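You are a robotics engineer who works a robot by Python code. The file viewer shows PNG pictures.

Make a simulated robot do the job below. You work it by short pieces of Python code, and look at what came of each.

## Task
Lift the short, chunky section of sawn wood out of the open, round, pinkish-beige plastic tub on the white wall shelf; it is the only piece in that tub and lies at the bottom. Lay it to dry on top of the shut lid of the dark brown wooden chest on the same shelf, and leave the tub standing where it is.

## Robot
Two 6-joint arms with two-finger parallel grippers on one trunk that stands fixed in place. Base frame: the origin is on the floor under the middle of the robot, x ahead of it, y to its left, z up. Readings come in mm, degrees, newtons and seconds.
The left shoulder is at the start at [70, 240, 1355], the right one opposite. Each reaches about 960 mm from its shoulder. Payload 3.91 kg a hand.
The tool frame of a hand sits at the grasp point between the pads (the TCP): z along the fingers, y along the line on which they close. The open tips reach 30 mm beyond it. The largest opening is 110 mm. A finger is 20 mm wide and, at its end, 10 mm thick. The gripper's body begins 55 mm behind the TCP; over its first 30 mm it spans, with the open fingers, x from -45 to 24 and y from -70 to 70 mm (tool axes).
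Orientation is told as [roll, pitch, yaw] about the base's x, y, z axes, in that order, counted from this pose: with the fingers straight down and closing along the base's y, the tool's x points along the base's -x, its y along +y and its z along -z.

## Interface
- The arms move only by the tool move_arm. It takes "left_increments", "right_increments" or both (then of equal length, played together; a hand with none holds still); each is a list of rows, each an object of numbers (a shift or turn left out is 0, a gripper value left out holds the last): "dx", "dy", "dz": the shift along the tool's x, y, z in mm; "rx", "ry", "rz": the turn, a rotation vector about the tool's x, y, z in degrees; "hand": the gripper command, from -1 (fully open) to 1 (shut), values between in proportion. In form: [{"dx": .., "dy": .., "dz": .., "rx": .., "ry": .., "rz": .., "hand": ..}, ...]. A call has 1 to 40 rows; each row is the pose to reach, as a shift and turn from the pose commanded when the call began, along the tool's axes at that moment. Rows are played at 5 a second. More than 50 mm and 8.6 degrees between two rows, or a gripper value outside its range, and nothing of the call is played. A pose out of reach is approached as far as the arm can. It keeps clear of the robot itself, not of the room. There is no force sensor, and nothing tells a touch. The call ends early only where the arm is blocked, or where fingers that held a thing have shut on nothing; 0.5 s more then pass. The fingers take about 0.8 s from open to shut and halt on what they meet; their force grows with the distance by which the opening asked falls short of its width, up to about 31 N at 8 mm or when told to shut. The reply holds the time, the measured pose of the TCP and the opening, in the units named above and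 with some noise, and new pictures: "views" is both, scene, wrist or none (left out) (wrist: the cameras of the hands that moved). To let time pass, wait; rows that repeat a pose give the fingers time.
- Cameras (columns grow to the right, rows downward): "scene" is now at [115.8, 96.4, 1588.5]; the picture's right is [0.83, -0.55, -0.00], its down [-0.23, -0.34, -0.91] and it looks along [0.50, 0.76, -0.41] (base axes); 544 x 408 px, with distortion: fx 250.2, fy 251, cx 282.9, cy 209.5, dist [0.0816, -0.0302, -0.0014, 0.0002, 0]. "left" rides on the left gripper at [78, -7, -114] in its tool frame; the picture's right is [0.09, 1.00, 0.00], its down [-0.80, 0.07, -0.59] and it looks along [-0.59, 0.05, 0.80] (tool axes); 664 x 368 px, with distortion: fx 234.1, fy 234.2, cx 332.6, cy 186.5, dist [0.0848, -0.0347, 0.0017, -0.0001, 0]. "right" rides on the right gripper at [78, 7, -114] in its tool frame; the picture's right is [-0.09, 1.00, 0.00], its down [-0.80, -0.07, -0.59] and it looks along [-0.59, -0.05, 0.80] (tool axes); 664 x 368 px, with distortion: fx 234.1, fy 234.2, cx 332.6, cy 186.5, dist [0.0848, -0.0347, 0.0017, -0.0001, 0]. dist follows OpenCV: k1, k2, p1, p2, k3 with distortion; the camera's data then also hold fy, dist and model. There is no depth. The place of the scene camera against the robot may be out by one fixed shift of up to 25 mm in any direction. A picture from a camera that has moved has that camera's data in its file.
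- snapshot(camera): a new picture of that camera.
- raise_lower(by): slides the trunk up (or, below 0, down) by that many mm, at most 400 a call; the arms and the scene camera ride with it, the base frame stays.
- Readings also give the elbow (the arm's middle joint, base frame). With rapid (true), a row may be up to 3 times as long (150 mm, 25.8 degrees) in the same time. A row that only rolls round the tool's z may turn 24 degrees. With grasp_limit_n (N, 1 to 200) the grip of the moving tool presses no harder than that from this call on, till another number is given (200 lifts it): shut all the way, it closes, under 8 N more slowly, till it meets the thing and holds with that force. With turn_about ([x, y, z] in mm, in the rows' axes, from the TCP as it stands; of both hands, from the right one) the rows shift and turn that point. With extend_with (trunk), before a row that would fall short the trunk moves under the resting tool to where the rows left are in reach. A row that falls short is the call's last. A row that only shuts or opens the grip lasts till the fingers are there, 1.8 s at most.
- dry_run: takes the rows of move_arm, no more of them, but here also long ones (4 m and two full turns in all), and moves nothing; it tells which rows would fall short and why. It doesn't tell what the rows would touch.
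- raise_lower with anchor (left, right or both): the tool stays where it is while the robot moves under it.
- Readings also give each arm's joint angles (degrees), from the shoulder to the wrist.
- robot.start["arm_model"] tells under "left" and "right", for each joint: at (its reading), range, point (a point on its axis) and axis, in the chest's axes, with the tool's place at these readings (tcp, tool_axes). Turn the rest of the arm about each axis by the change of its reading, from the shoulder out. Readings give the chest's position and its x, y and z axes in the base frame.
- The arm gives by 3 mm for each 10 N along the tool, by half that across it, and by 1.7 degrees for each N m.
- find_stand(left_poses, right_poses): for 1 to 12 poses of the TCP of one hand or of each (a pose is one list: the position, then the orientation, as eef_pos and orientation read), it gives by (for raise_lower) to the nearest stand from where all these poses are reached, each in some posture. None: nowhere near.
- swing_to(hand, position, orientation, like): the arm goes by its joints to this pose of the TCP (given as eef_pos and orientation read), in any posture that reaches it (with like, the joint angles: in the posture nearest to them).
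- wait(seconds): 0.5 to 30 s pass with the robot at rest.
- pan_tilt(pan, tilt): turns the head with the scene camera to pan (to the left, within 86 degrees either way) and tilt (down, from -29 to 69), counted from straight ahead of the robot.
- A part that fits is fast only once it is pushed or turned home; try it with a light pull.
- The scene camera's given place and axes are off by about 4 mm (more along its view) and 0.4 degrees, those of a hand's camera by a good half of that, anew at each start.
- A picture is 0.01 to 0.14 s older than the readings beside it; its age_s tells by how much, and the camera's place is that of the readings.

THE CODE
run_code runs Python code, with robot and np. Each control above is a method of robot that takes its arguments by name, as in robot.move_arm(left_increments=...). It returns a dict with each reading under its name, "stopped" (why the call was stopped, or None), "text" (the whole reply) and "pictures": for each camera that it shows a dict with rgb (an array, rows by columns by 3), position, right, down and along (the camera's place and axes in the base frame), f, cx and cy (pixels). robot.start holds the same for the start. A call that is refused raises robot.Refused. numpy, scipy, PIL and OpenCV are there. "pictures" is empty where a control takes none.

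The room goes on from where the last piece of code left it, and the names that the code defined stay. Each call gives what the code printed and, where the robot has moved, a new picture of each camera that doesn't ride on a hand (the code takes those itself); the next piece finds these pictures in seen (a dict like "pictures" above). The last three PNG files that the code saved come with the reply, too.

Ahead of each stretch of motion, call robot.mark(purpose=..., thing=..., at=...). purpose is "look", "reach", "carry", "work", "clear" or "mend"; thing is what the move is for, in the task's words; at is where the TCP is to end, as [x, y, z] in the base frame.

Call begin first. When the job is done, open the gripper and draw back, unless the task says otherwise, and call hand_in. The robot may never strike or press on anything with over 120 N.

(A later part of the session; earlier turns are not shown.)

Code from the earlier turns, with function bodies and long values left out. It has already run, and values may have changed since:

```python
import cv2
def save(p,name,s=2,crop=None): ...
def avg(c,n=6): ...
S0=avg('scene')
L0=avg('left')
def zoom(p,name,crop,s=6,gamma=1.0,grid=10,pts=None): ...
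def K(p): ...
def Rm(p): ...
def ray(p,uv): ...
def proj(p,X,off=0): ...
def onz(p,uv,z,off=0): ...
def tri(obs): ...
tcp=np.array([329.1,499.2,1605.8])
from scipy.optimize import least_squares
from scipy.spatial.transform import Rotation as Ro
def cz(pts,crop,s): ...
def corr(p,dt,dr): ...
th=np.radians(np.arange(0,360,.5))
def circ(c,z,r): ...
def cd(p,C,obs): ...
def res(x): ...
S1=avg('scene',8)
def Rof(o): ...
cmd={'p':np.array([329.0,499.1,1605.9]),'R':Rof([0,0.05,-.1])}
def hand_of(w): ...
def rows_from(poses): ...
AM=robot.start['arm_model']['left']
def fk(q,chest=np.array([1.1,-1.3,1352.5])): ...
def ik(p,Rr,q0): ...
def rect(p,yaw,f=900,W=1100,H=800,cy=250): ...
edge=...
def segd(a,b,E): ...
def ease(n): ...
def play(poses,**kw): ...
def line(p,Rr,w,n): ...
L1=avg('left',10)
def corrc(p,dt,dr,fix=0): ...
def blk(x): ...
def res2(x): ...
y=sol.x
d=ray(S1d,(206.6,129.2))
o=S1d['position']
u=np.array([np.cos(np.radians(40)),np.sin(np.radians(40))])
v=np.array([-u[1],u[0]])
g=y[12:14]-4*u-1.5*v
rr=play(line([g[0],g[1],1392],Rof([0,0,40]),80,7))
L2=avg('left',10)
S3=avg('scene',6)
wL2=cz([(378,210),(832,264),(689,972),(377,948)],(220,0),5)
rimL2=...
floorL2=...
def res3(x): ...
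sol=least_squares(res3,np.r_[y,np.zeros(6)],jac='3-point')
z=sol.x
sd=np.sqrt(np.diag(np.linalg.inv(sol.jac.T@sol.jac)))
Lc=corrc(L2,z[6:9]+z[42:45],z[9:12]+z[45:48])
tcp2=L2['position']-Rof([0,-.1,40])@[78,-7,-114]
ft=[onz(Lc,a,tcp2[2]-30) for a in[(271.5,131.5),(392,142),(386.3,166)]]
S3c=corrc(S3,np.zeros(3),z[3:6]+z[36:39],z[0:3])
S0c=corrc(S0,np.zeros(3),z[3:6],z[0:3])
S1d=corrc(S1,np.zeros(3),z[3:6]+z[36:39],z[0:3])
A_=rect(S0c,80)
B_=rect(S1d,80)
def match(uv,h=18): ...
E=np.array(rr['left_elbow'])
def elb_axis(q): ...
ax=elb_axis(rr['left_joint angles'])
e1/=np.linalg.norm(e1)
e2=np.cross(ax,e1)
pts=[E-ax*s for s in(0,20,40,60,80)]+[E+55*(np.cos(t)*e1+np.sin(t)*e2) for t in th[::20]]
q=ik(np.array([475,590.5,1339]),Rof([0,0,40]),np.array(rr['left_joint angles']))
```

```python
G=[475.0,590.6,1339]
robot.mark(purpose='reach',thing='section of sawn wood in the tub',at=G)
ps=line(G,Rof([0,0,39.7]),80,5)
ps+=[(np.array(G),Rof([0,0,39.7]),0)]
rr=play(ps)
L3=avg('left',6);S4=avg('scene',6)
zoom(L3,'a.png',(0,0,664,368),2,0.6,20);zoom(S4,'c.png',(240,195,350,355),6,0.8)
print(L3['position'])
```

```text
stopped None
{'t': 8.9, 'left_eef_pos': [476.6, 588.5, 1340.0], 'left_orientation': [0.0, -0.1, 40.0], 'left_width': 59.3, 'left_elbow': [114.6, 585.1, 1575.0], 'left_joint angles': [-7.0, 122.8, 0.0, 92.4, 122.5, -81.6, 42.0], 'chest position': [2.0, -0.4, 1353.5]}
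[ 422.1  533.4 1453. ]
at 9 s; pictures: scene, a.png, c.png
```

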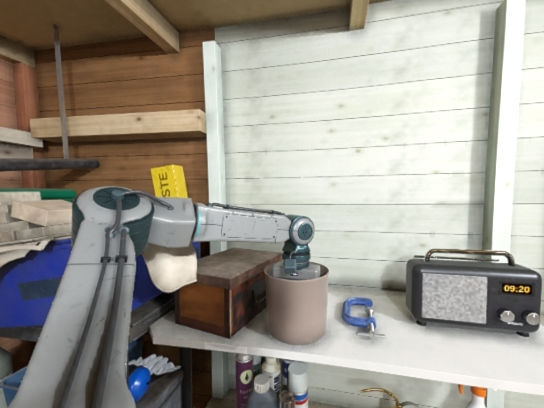

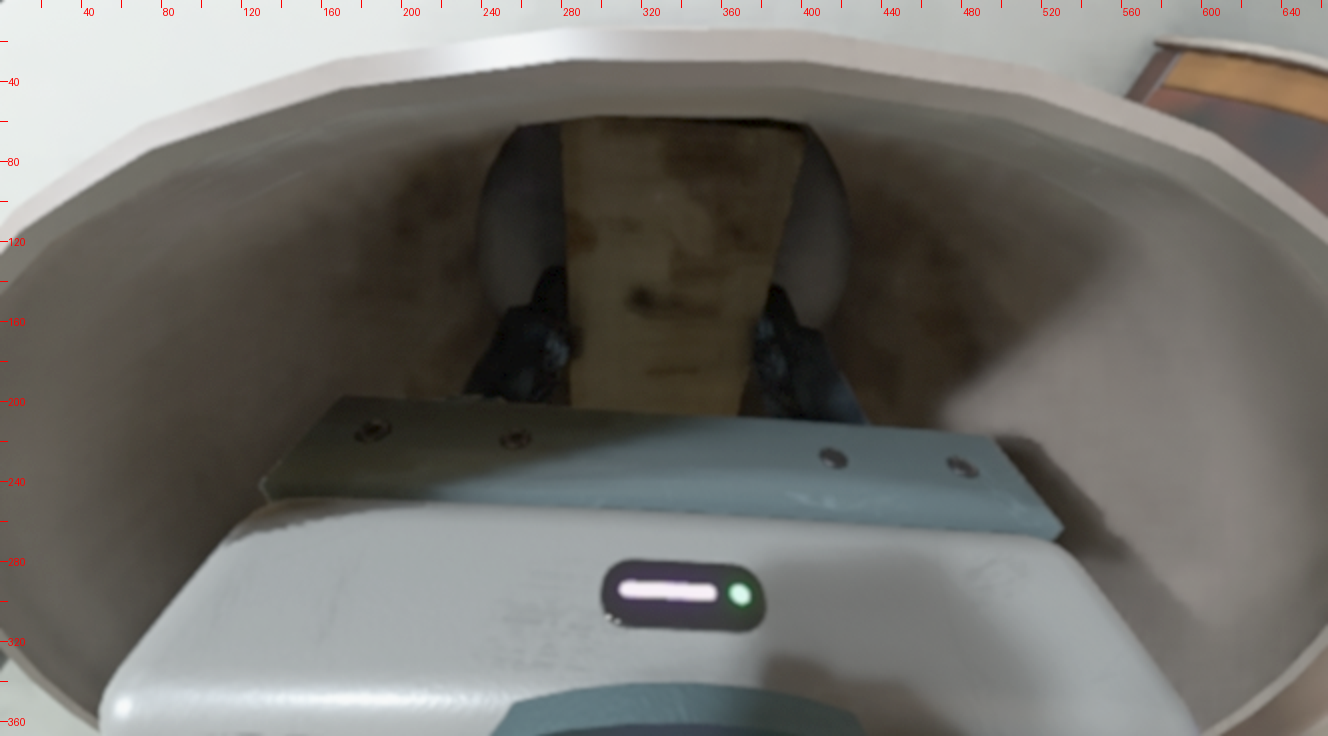

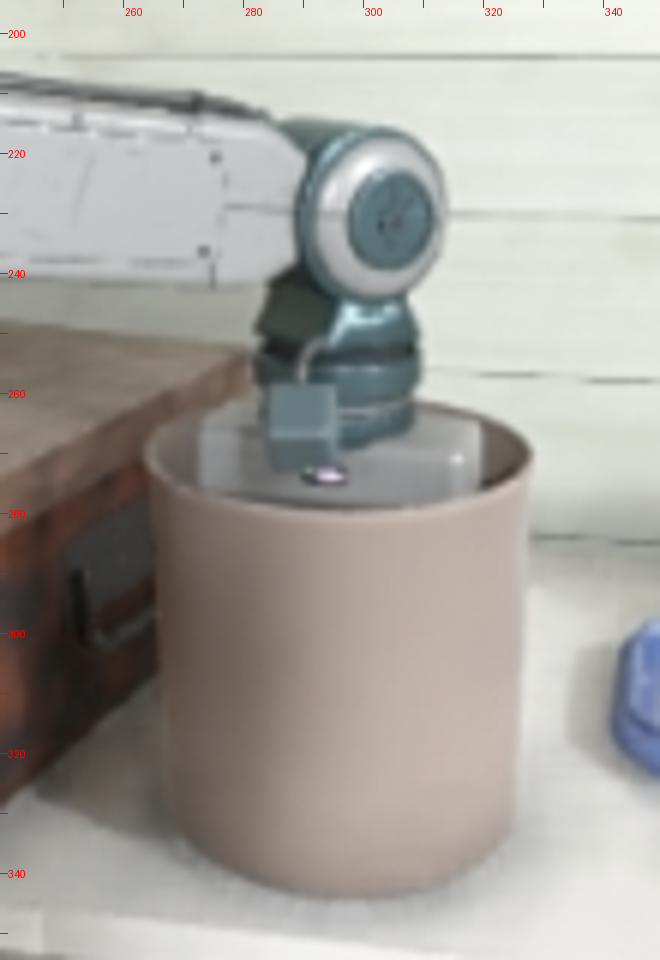

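```python
Ld=corrc(L3,z[6:9],z[9:12]);S4c=corrc(S4,np.zeros(3),z[3:6]+z[36:39],z[0:3])
print(S3['position'],S4['position'],S3['along']*1000,S4['along']*1000)
rimL3=cz([(0,212),(140,122),(335,61),(570,30),(810,32),(1040,68),(1220,132),(1328,188),(1328,655),(1200,730),(0,655),(90,722)],(0,0),2)
rimS4=cz([(145,453),(534,456),(340,524),(240,515),(430,517),(180,493),(500,496),(200,412),(470,413)],(240,195),6)
botS4=cz([(190,846),(250,880),(345,897),(420,888),(480,862)],(240,195),6)
def f(a): return np.r_[cd(Ld,circ(a[:2],a[2],z[16]),rimL3)/4,cd(S4c,circ(a[:2],a[2],z[16]),rimS4)/.8]
s=least_squares(f,z[12:15],jac='3-point');print('rim',s.x,s.fun)
s2=least_squares(lambda a:cd(S4c,circ(a,z[15],z[17]),botS4),z[12:14],jac='3-point');print('foot',s2.x)
tcp3=L3['position']-Rof([0,-.1,40])@[78,-7,-114];print('tcp',tcp3)
for zz in(1328,1331,1334):
    W=np.array([onz(Ld,a,zz) for a in cz([(561,125),(805,130),(571,400),(738,412)],(0,0),2)]);print(zz,(W[:,:2]-tcp3[:2])@np.c_[u,v])
dif=np.clip(128+2*(S4['rgb'].astype(int)-S3['rgb']),0,255).astype('u1')
zoom(dict(rgb=dif),'a.png',(170,230,400,360),5)
zoom(L3,'b.png',(200,20,460,220),4,0.4)
```

```text
[ 117.6   98.4 1630.5] [ 117.4   98.4 1630.5] [549.5 832.4 -71.1] [549.6 832.4 -71. ]
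rim [ 478.8  590.3 1430. ] [ 0.7  0.3 -0.2 -0.3 -0.4 -0.5 -0.3  1.5  0.4 -2.   0.1 -0.9  0.   0.2
  0.2  0.5 -0.1 -0.3 -0.6  0.8  1. ]
foot [480.8 593.1]
tcp [ 477.5  589.  1339.1]
1328 [[-54.3 -29.8]
 [-58.2  28.3]
 [ 31.  -30.5]
 [ 31.6  28.7]]
1331 [[-54.8 -29.2]
 [-58.6  27.4]
 [ 28.4 -29.9]
 [ 29.1  27.8]]
1334 [[-55.3 -28.7]
 [-59.1  26.6]
 [ 25.9 -29.4]
 [ 26.5  27. ]]
at 9 s; pictures: a.png, b.png
```

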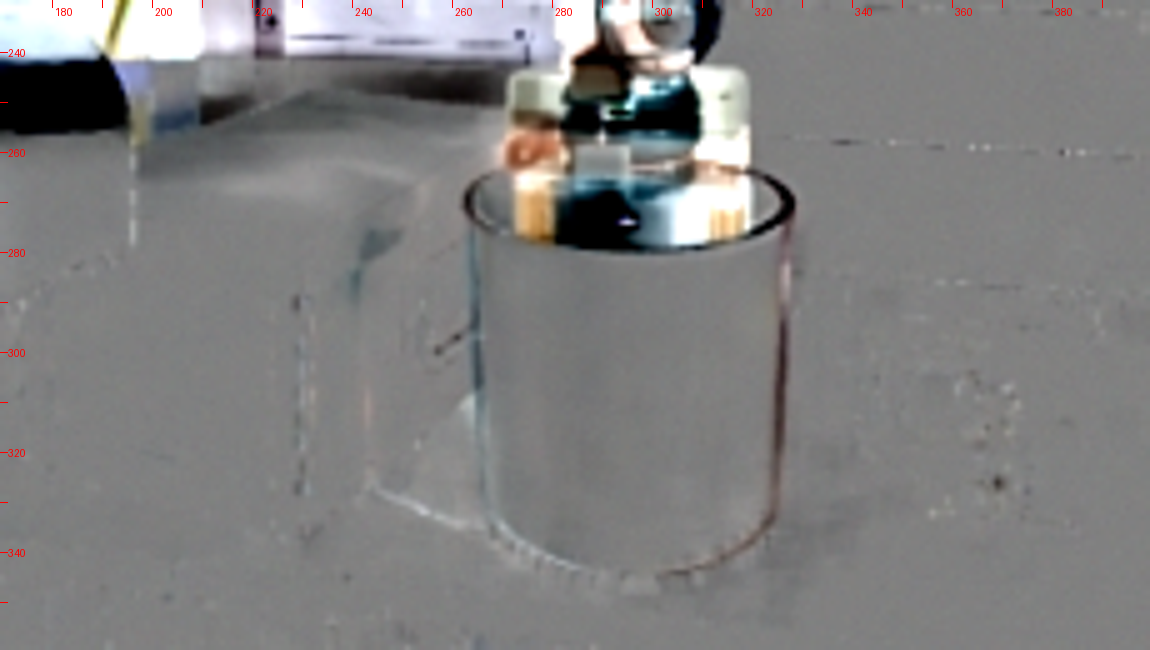

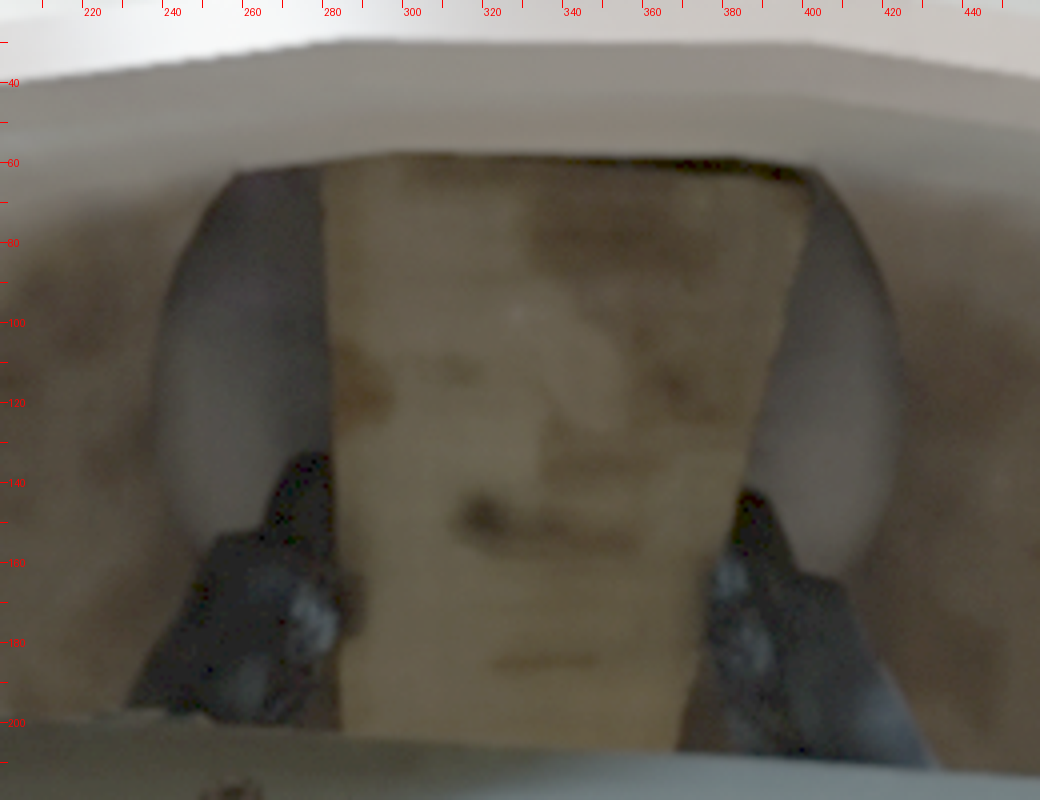

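```python
robot.mark(purpose='carry',thing='section of sawn wood',at=[475,591,1505])
rr=play(line([475.5,590.6,1505],Rof([0,0,39.7]),None,10))
L4=avg('left',6);S5=avg('scene',8)
zoom(L4,'a.png',(0,0,664,368),2,0.8,20);zoom(S5,'c.png',(230,185,350,355),6,0.8)
print(L4['position'])
```

```text
stopped None
{'t': 11.3, 'left_eef_pos': [477.1, 588.0, 1505.9], 'left_orientation': [0.0, -0.1, 40.0], 'left_width': 59.3, 'left_elbow': [121.0, 512.7, 1654.2], 'left_joint angles': [-6.3, 137.9, 0.0, 75.6, 138.1, -94.4, 30.2], 'chest position': [2.1, -0.7, 1353.5]}
[ 420.2  532.8 1620.3]
at 11 s; pictures: scene, a.png, c.png
```

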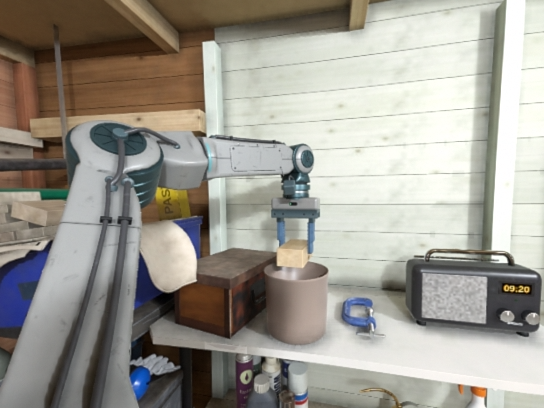

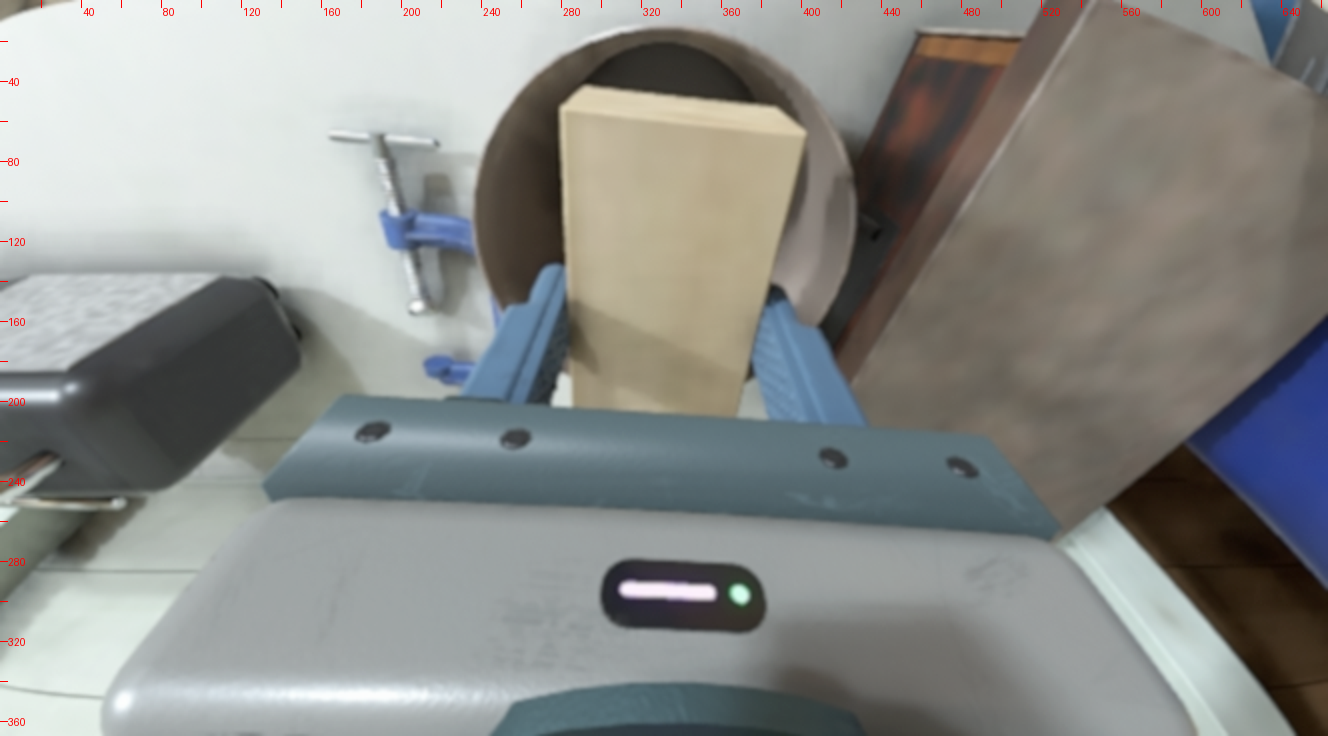

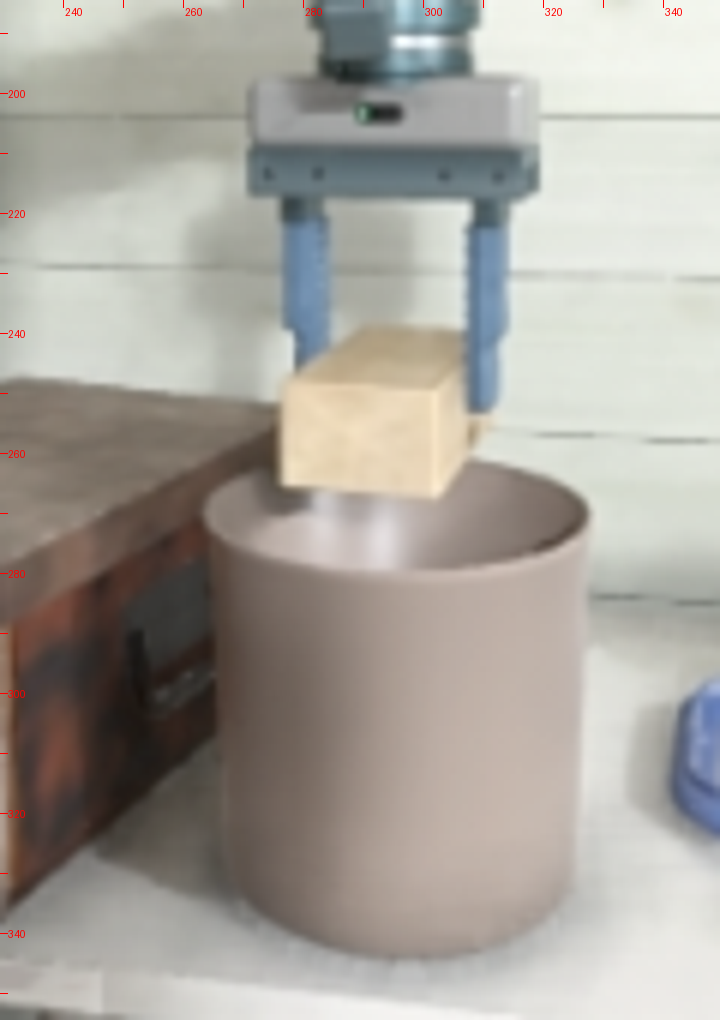

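```python
Le=corrc(L4,z[6:9],z[9:12]);S5c=corrc(S5,np.zeros(3),z[3:6]+z[36:39],z[0:3])
tcp4=L4['position']-Rof([0,-.1,40])@[78,-7,-114];print(tcp4)
for n,a,b in[('top R',(438,388),(561,106)),('top L',(281,377),(806,132)),('bot R',(438,498),(583,85)),('bot L',(281,485),(779,106))]:
    X,e=tri([(S5c,cz([a],(230,185),6)[0]),(Le,cz([b],(0,0),2)[0])]);print(n,X,(X-tcp4)[:2]@np.c_[u,v],X[2]-tcp4[2],e[0])
# far top-left corner height
d=ray(S5c,cz([(366,326)],(230,185),6)[0]);o=S5c['position'];t=(tcp4[:2]@u+61-o[:2]@u)/(d[:2]@u);print('far top',o+t*d-tcp4)
# lid height from edges
def lid(a):
    x0,y0,zz,l,w,an=a;uu=np.array([np.cos(np.radians(an)),np.sin(np.radians(an)),0]);vv=np.array([-uu[1],uu[0],0]);A=np.array([x0,y0,zz])
    return np.array([A,A+l*uu,A+l*uu+w*vv,A+w*vv])
L0c=corrc(L0,z[6:9],z[9:12]);L1c=corrc(L1,z[6:9]+z[33:36],z[9:12])
def ed(p,A,B,uvs):
    n=np.cross(A-p['position'],B-p['position']);n/=np.linalg.norm(n);return [234*n@ray(p,w) for w in uvs]
def f(a):
    C=lid(a)
    return np.r_[(proj(S0c,C[:3])-[(230.2,167.7),(280.5,147.3),(230.8,143)]).ravel(),(proj(L0c,C[[0,2]])-[(437,94.5),(599,194.8)]).ravel(),
      ed(L1c,C[0],C[1],cz([(478,0),(55,693)],(420,0),4)),ed(L1c,C[2],C[3],cz([(976,640),(430,1085)],(420,0),4)),ed(L1c,C[0],C[3],cz([(660,0),(976,165)],(420,0),4)),
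      ed(L0c,C[2],C[3],[(625,44)]),ed(L0c,C[1],C[2],[(503,221)])]
s=least_squares(f,[323,626,1428,264,186,31.5],jac='3-point');print(s.x,s.fun,np.sqrt(np.diag(np.linalg.inv(s.jac.T@s.jac))));LID=lid(s.x);print(LID,LID.mean(0))
for p in ([410,775,1478],[425,780,1478],[440,785,1478]):
    q=ik(np.array(p),Rof([0,0,32]),q);pts=fk(q)[2];print(p,q,pts[3],round(segd(pts[3],pts[4],edge)),round(segd(pts[4],pts[5],edge)))
```

```text
[ 475.6  588.4 1506.4]
top R [ 450.3  528.1 1496.8] [-58.2 -30. ] -9.679025957930435 0.5933349817913655
top L [ 412.8  572.8 1497.1] [-58.1  28.4] -9.304012728891394 0.3141359365122449
bot R [ 450.1  527.8 1457. ] [-58.5 -30.1] -49.39350341552381 0.5326642392338675
bot L [ 412.2  573.3 1456.9] [-58.3  29.1] -49.53572608494301 0.3145130462490729
far top [ 28.9  60.4 -11.9]
[ 323.6  626.  1427.6  262.3  189.8   31. ] [-0.5  0.5  0.7  0.1 -0.5 -0.5 -0.5  0.5 -0.2 -0.2  0.8 -0.   0.8 -0.2
 -0.1  0.2 -0.5 -0.2] [0.7 0.9 1.3 3.1 1.7 0.4]
[[ 323.6  626.  1427.6]
 [ 548.4  761.1 1427.6]
 [ 450.7  923.7 1427.6]
 [ 225.9  788.6 1427.6]] [ 387.1  774.9 1427.6]
[410, 775, 1478] [  -8.   123.8    0.    52.5  122.4 -103.     0.7] [ 121.   579.8 1576.4] 99 106
[425, 780, 1478] [ -13.2  125.6    0.    48.1  125.9 -102.1   -1.7] [ 143.2  572.5 1581.1] 114 113
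[440, 785, 1478] [ -18.5  127.3    0.    43.2  129.6 -101.7   -4.3] [ 167.1  565.3 1582.6] 124 121
at 11 s; pictures: none, as the robot has not moved
```

```python
T=np.array([420,778,1476.]);p0=cmd['p'].copy();n=12
ps=[]
for i in range(1,n+1):
    s=.5-.5*np.cos(np.pi*min(i/9.5,1)); sz=.5-.5*np.cos(np.pi*np.clip((i-6)/6,0,1))
    p=p0+(T-p0)*np.array([s,s,sz]); p[2]+=5*np.sin(np.pi*min(i/9,1))
    ps.append((p,Rof([0,0,39.7+(32-39.7)*s]),None))
robot.mark(purpose='carry',thing='section of sawn wood onto the lid of the chest',at=T.tolist())
rr=play(ps)
L5=avg('left',6);S6=avg('scene',8)
zoom(L5,'a.png',(0,0,664,368),2,0.8,20);zoom(S6,'c.png',(180,185,330,305),7,0.8)
print(L5['position'])
```

```text
stopped None
{'t': 13.9, 'left_eef_pos': [420.9, 777.5, 1480.2], 'left_orientation': [0.0, 0.0, 32.2], 'left_width': 59.3, 'left_elbow': [133.8, 576.7, 1582.2], 'left_joint angles': [-10.3, 124.9, 0.0, 50.5, 124.2, -102.6, 0.0], 'chest position': [1.8, -0.8, 1353.7]}
[ 356.5  729.4 1593.4]
at 14 s; pictures: scene, a.png, c.png
```

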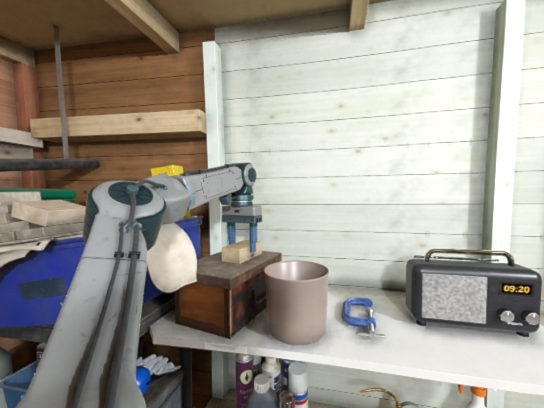

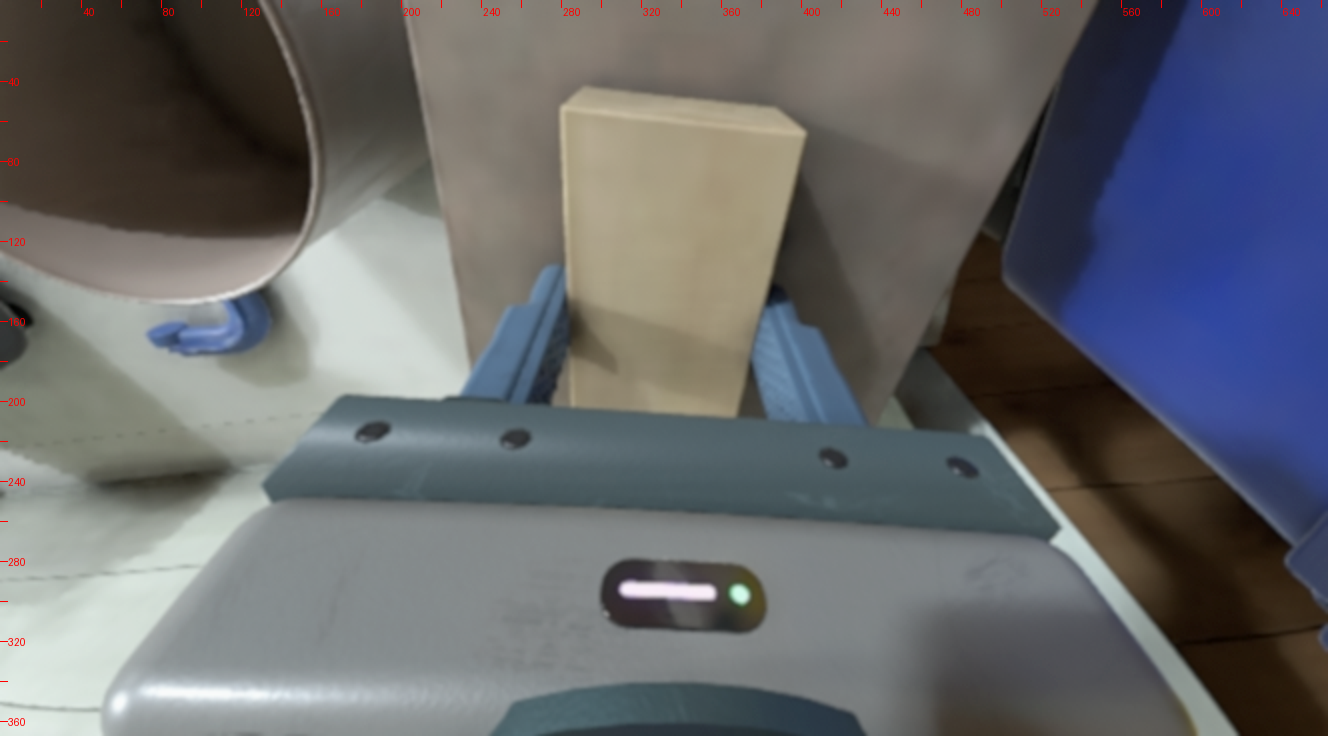

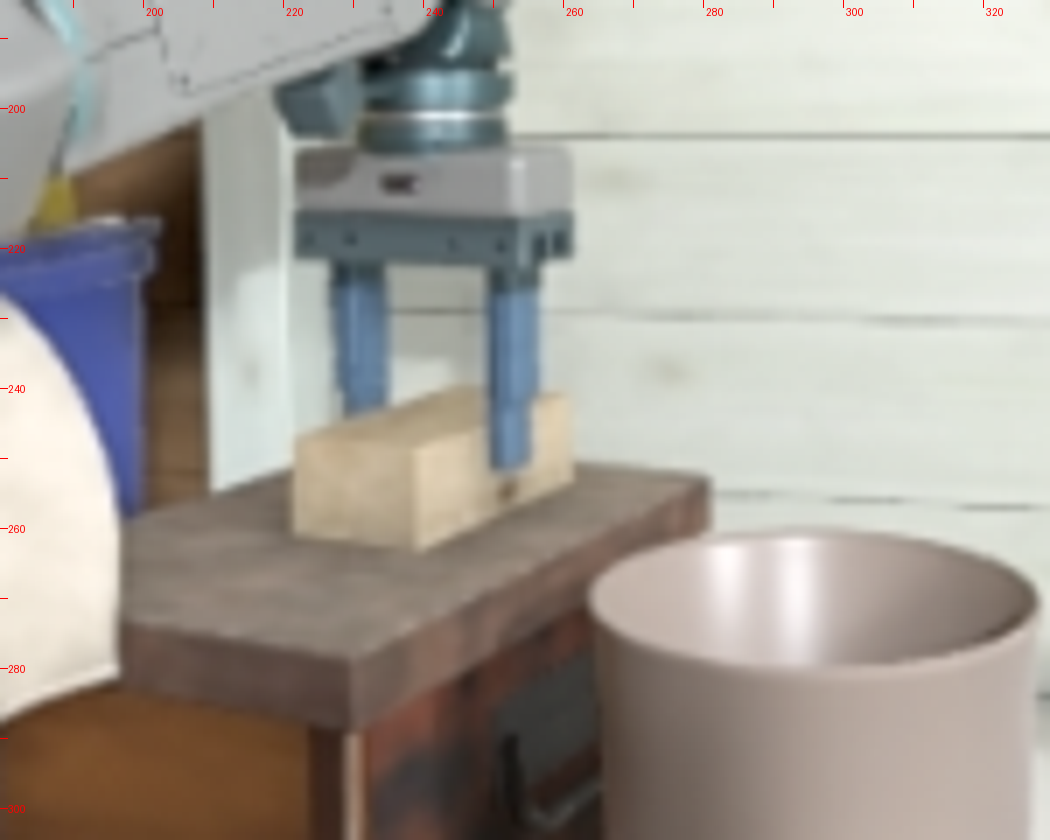

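```python
p0=cmd['p'].copy();E_=np.array([415,670,1570.]);Rr=cmd['R'];n=7
ps=[(p0,Rr,88)]
for i in range(1,n+1):
    sz=.5-.5*np.cos(np.pi*min(i/6,1)); s=.5-.5*np.cos(np.pi*np.clip((i-2.5)/4.5,0,1))
    ps.append((p0+(E_-p0)*np.array([s,s,sz]),Rr,88+22*min(i/4,1)))
print(robot.dry_run(left_increments=rows_from(ps))['text'])
robot.mark(purpose='clear',thing='section of sawn wood on the lid of the chest',at=E_.tolist())
rr=play(ps)
L6=avg('left',4);S7=avg('scene',8)
zoom(L6,'a.png',(0,0,664,368),2,0.8,20);zoom(S7,'c.png',(130,170,390,360),4,0.8)
dif=np.clip(128+2*(S7['rgb'].astype(int)-S1['rgb']),0,255).astype('u1');save(dict(rgb=dif),'b.png',2)
```

```text
every row is in reach
stopped None
{'t': 17.3, 'left_eef_pos': [416.6, 666.9, 1572.9], 'left_orientation': [0.0, 0.1, 32.2], 'left_width': 110.0, 'left_elbow': [102.8, 527.2, 1642.9], 'left_joint angles': [-2.8, 134.9, 0.0, 60.7, 132.2, -107.7, 11.0], 'chest position': [2.1, -0.3, 1353.5]}
at 17 s; pictures: scene, a.png, c.png, b.png
```

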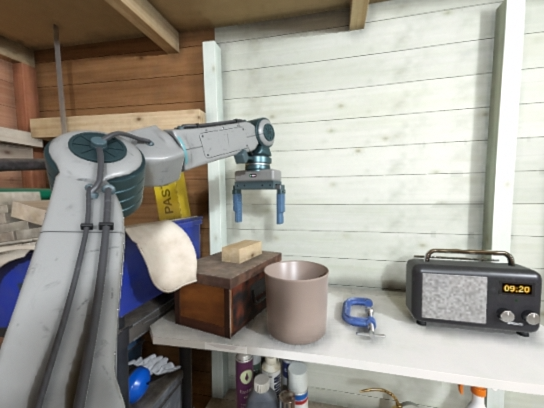

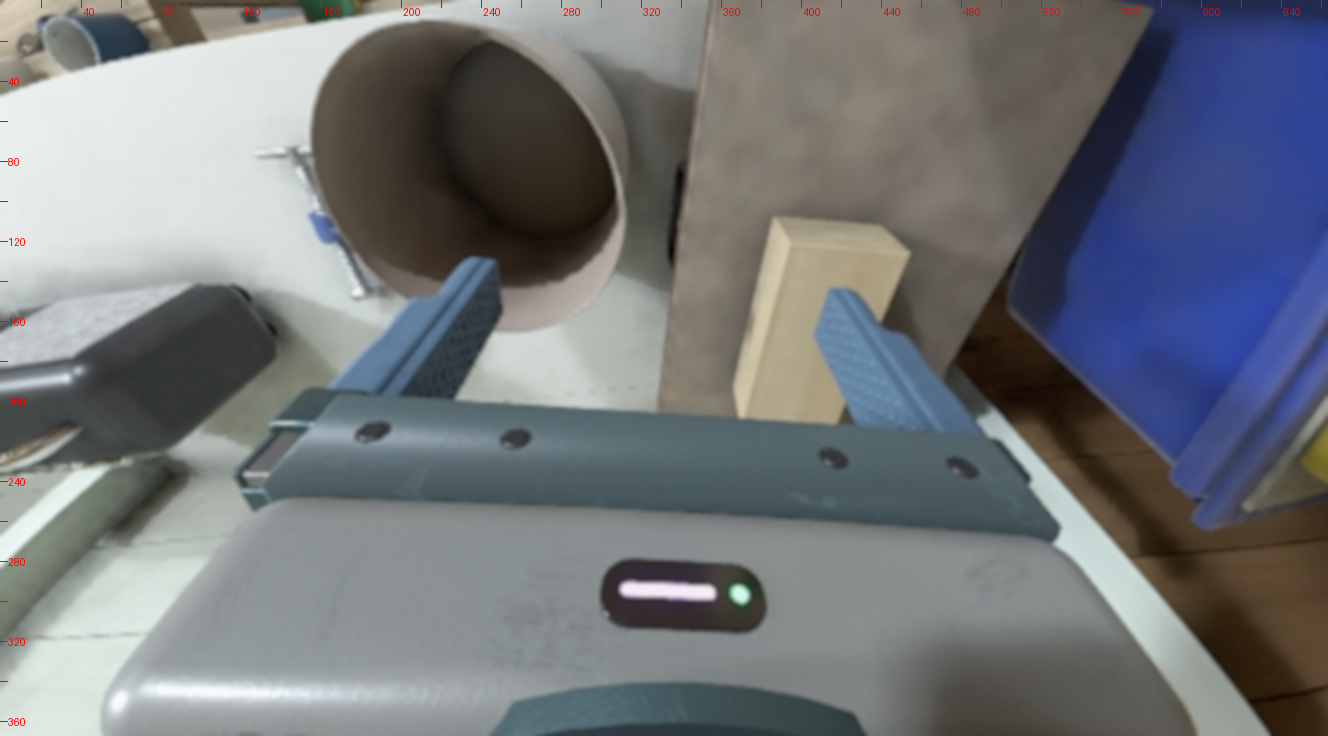

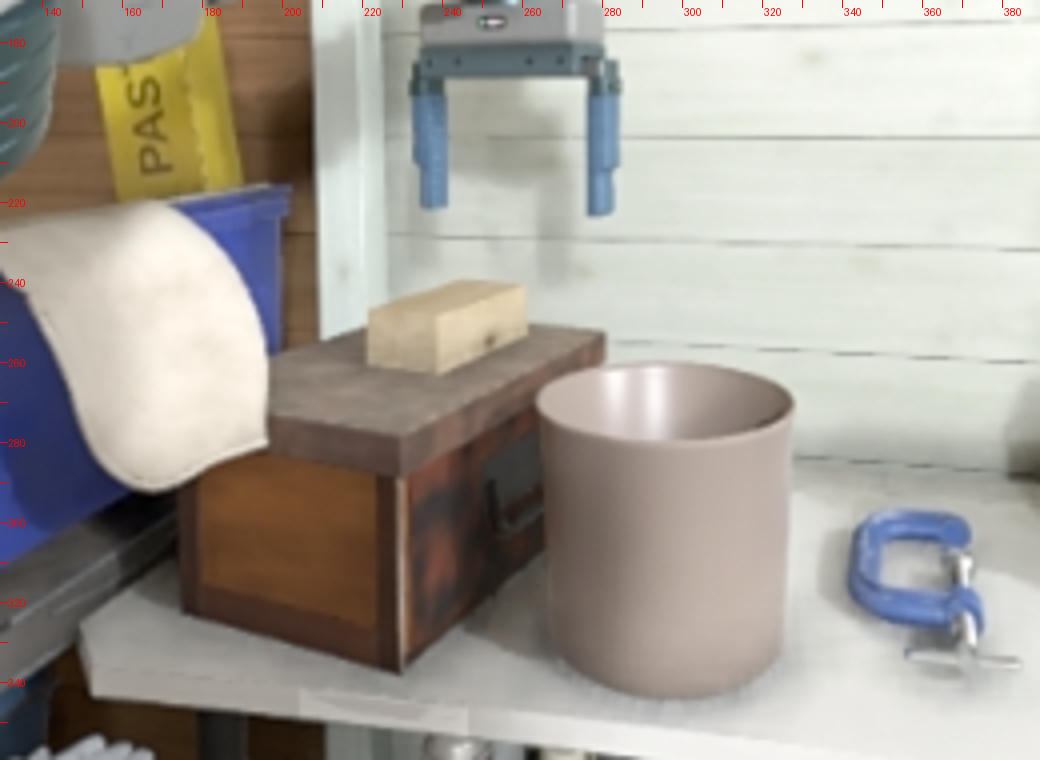

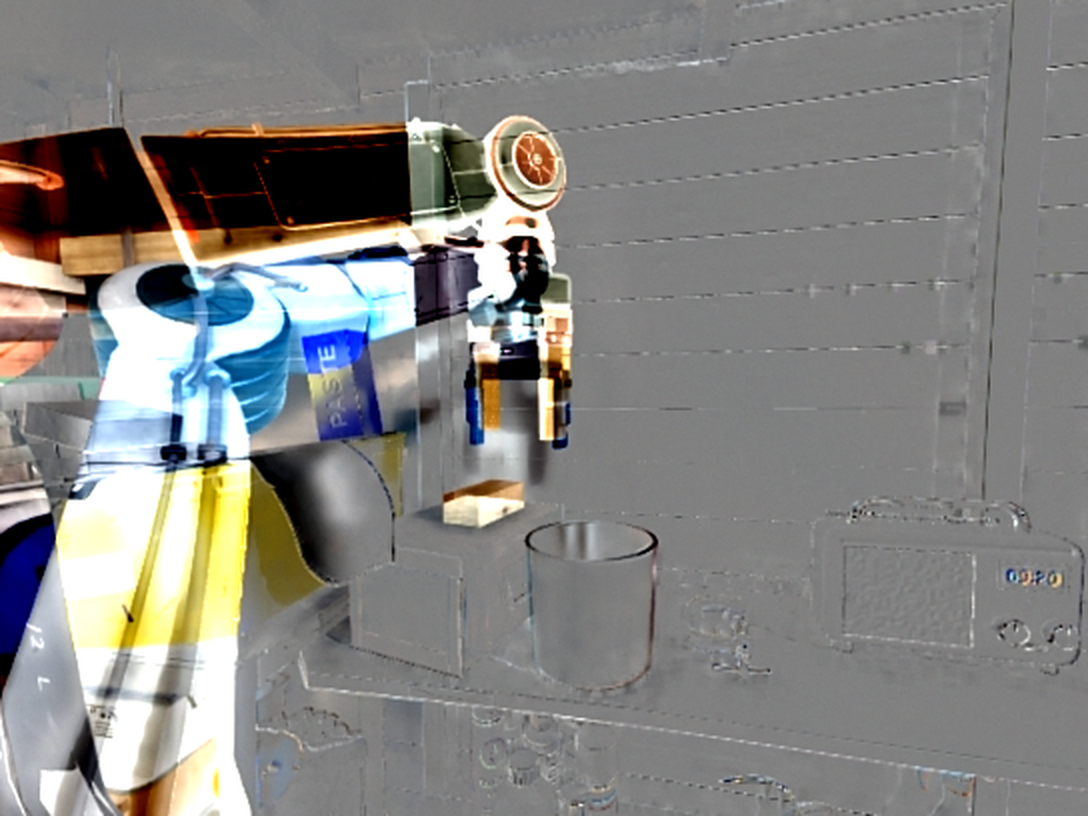

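Request:
hand_in()

```text
Handed in.
```

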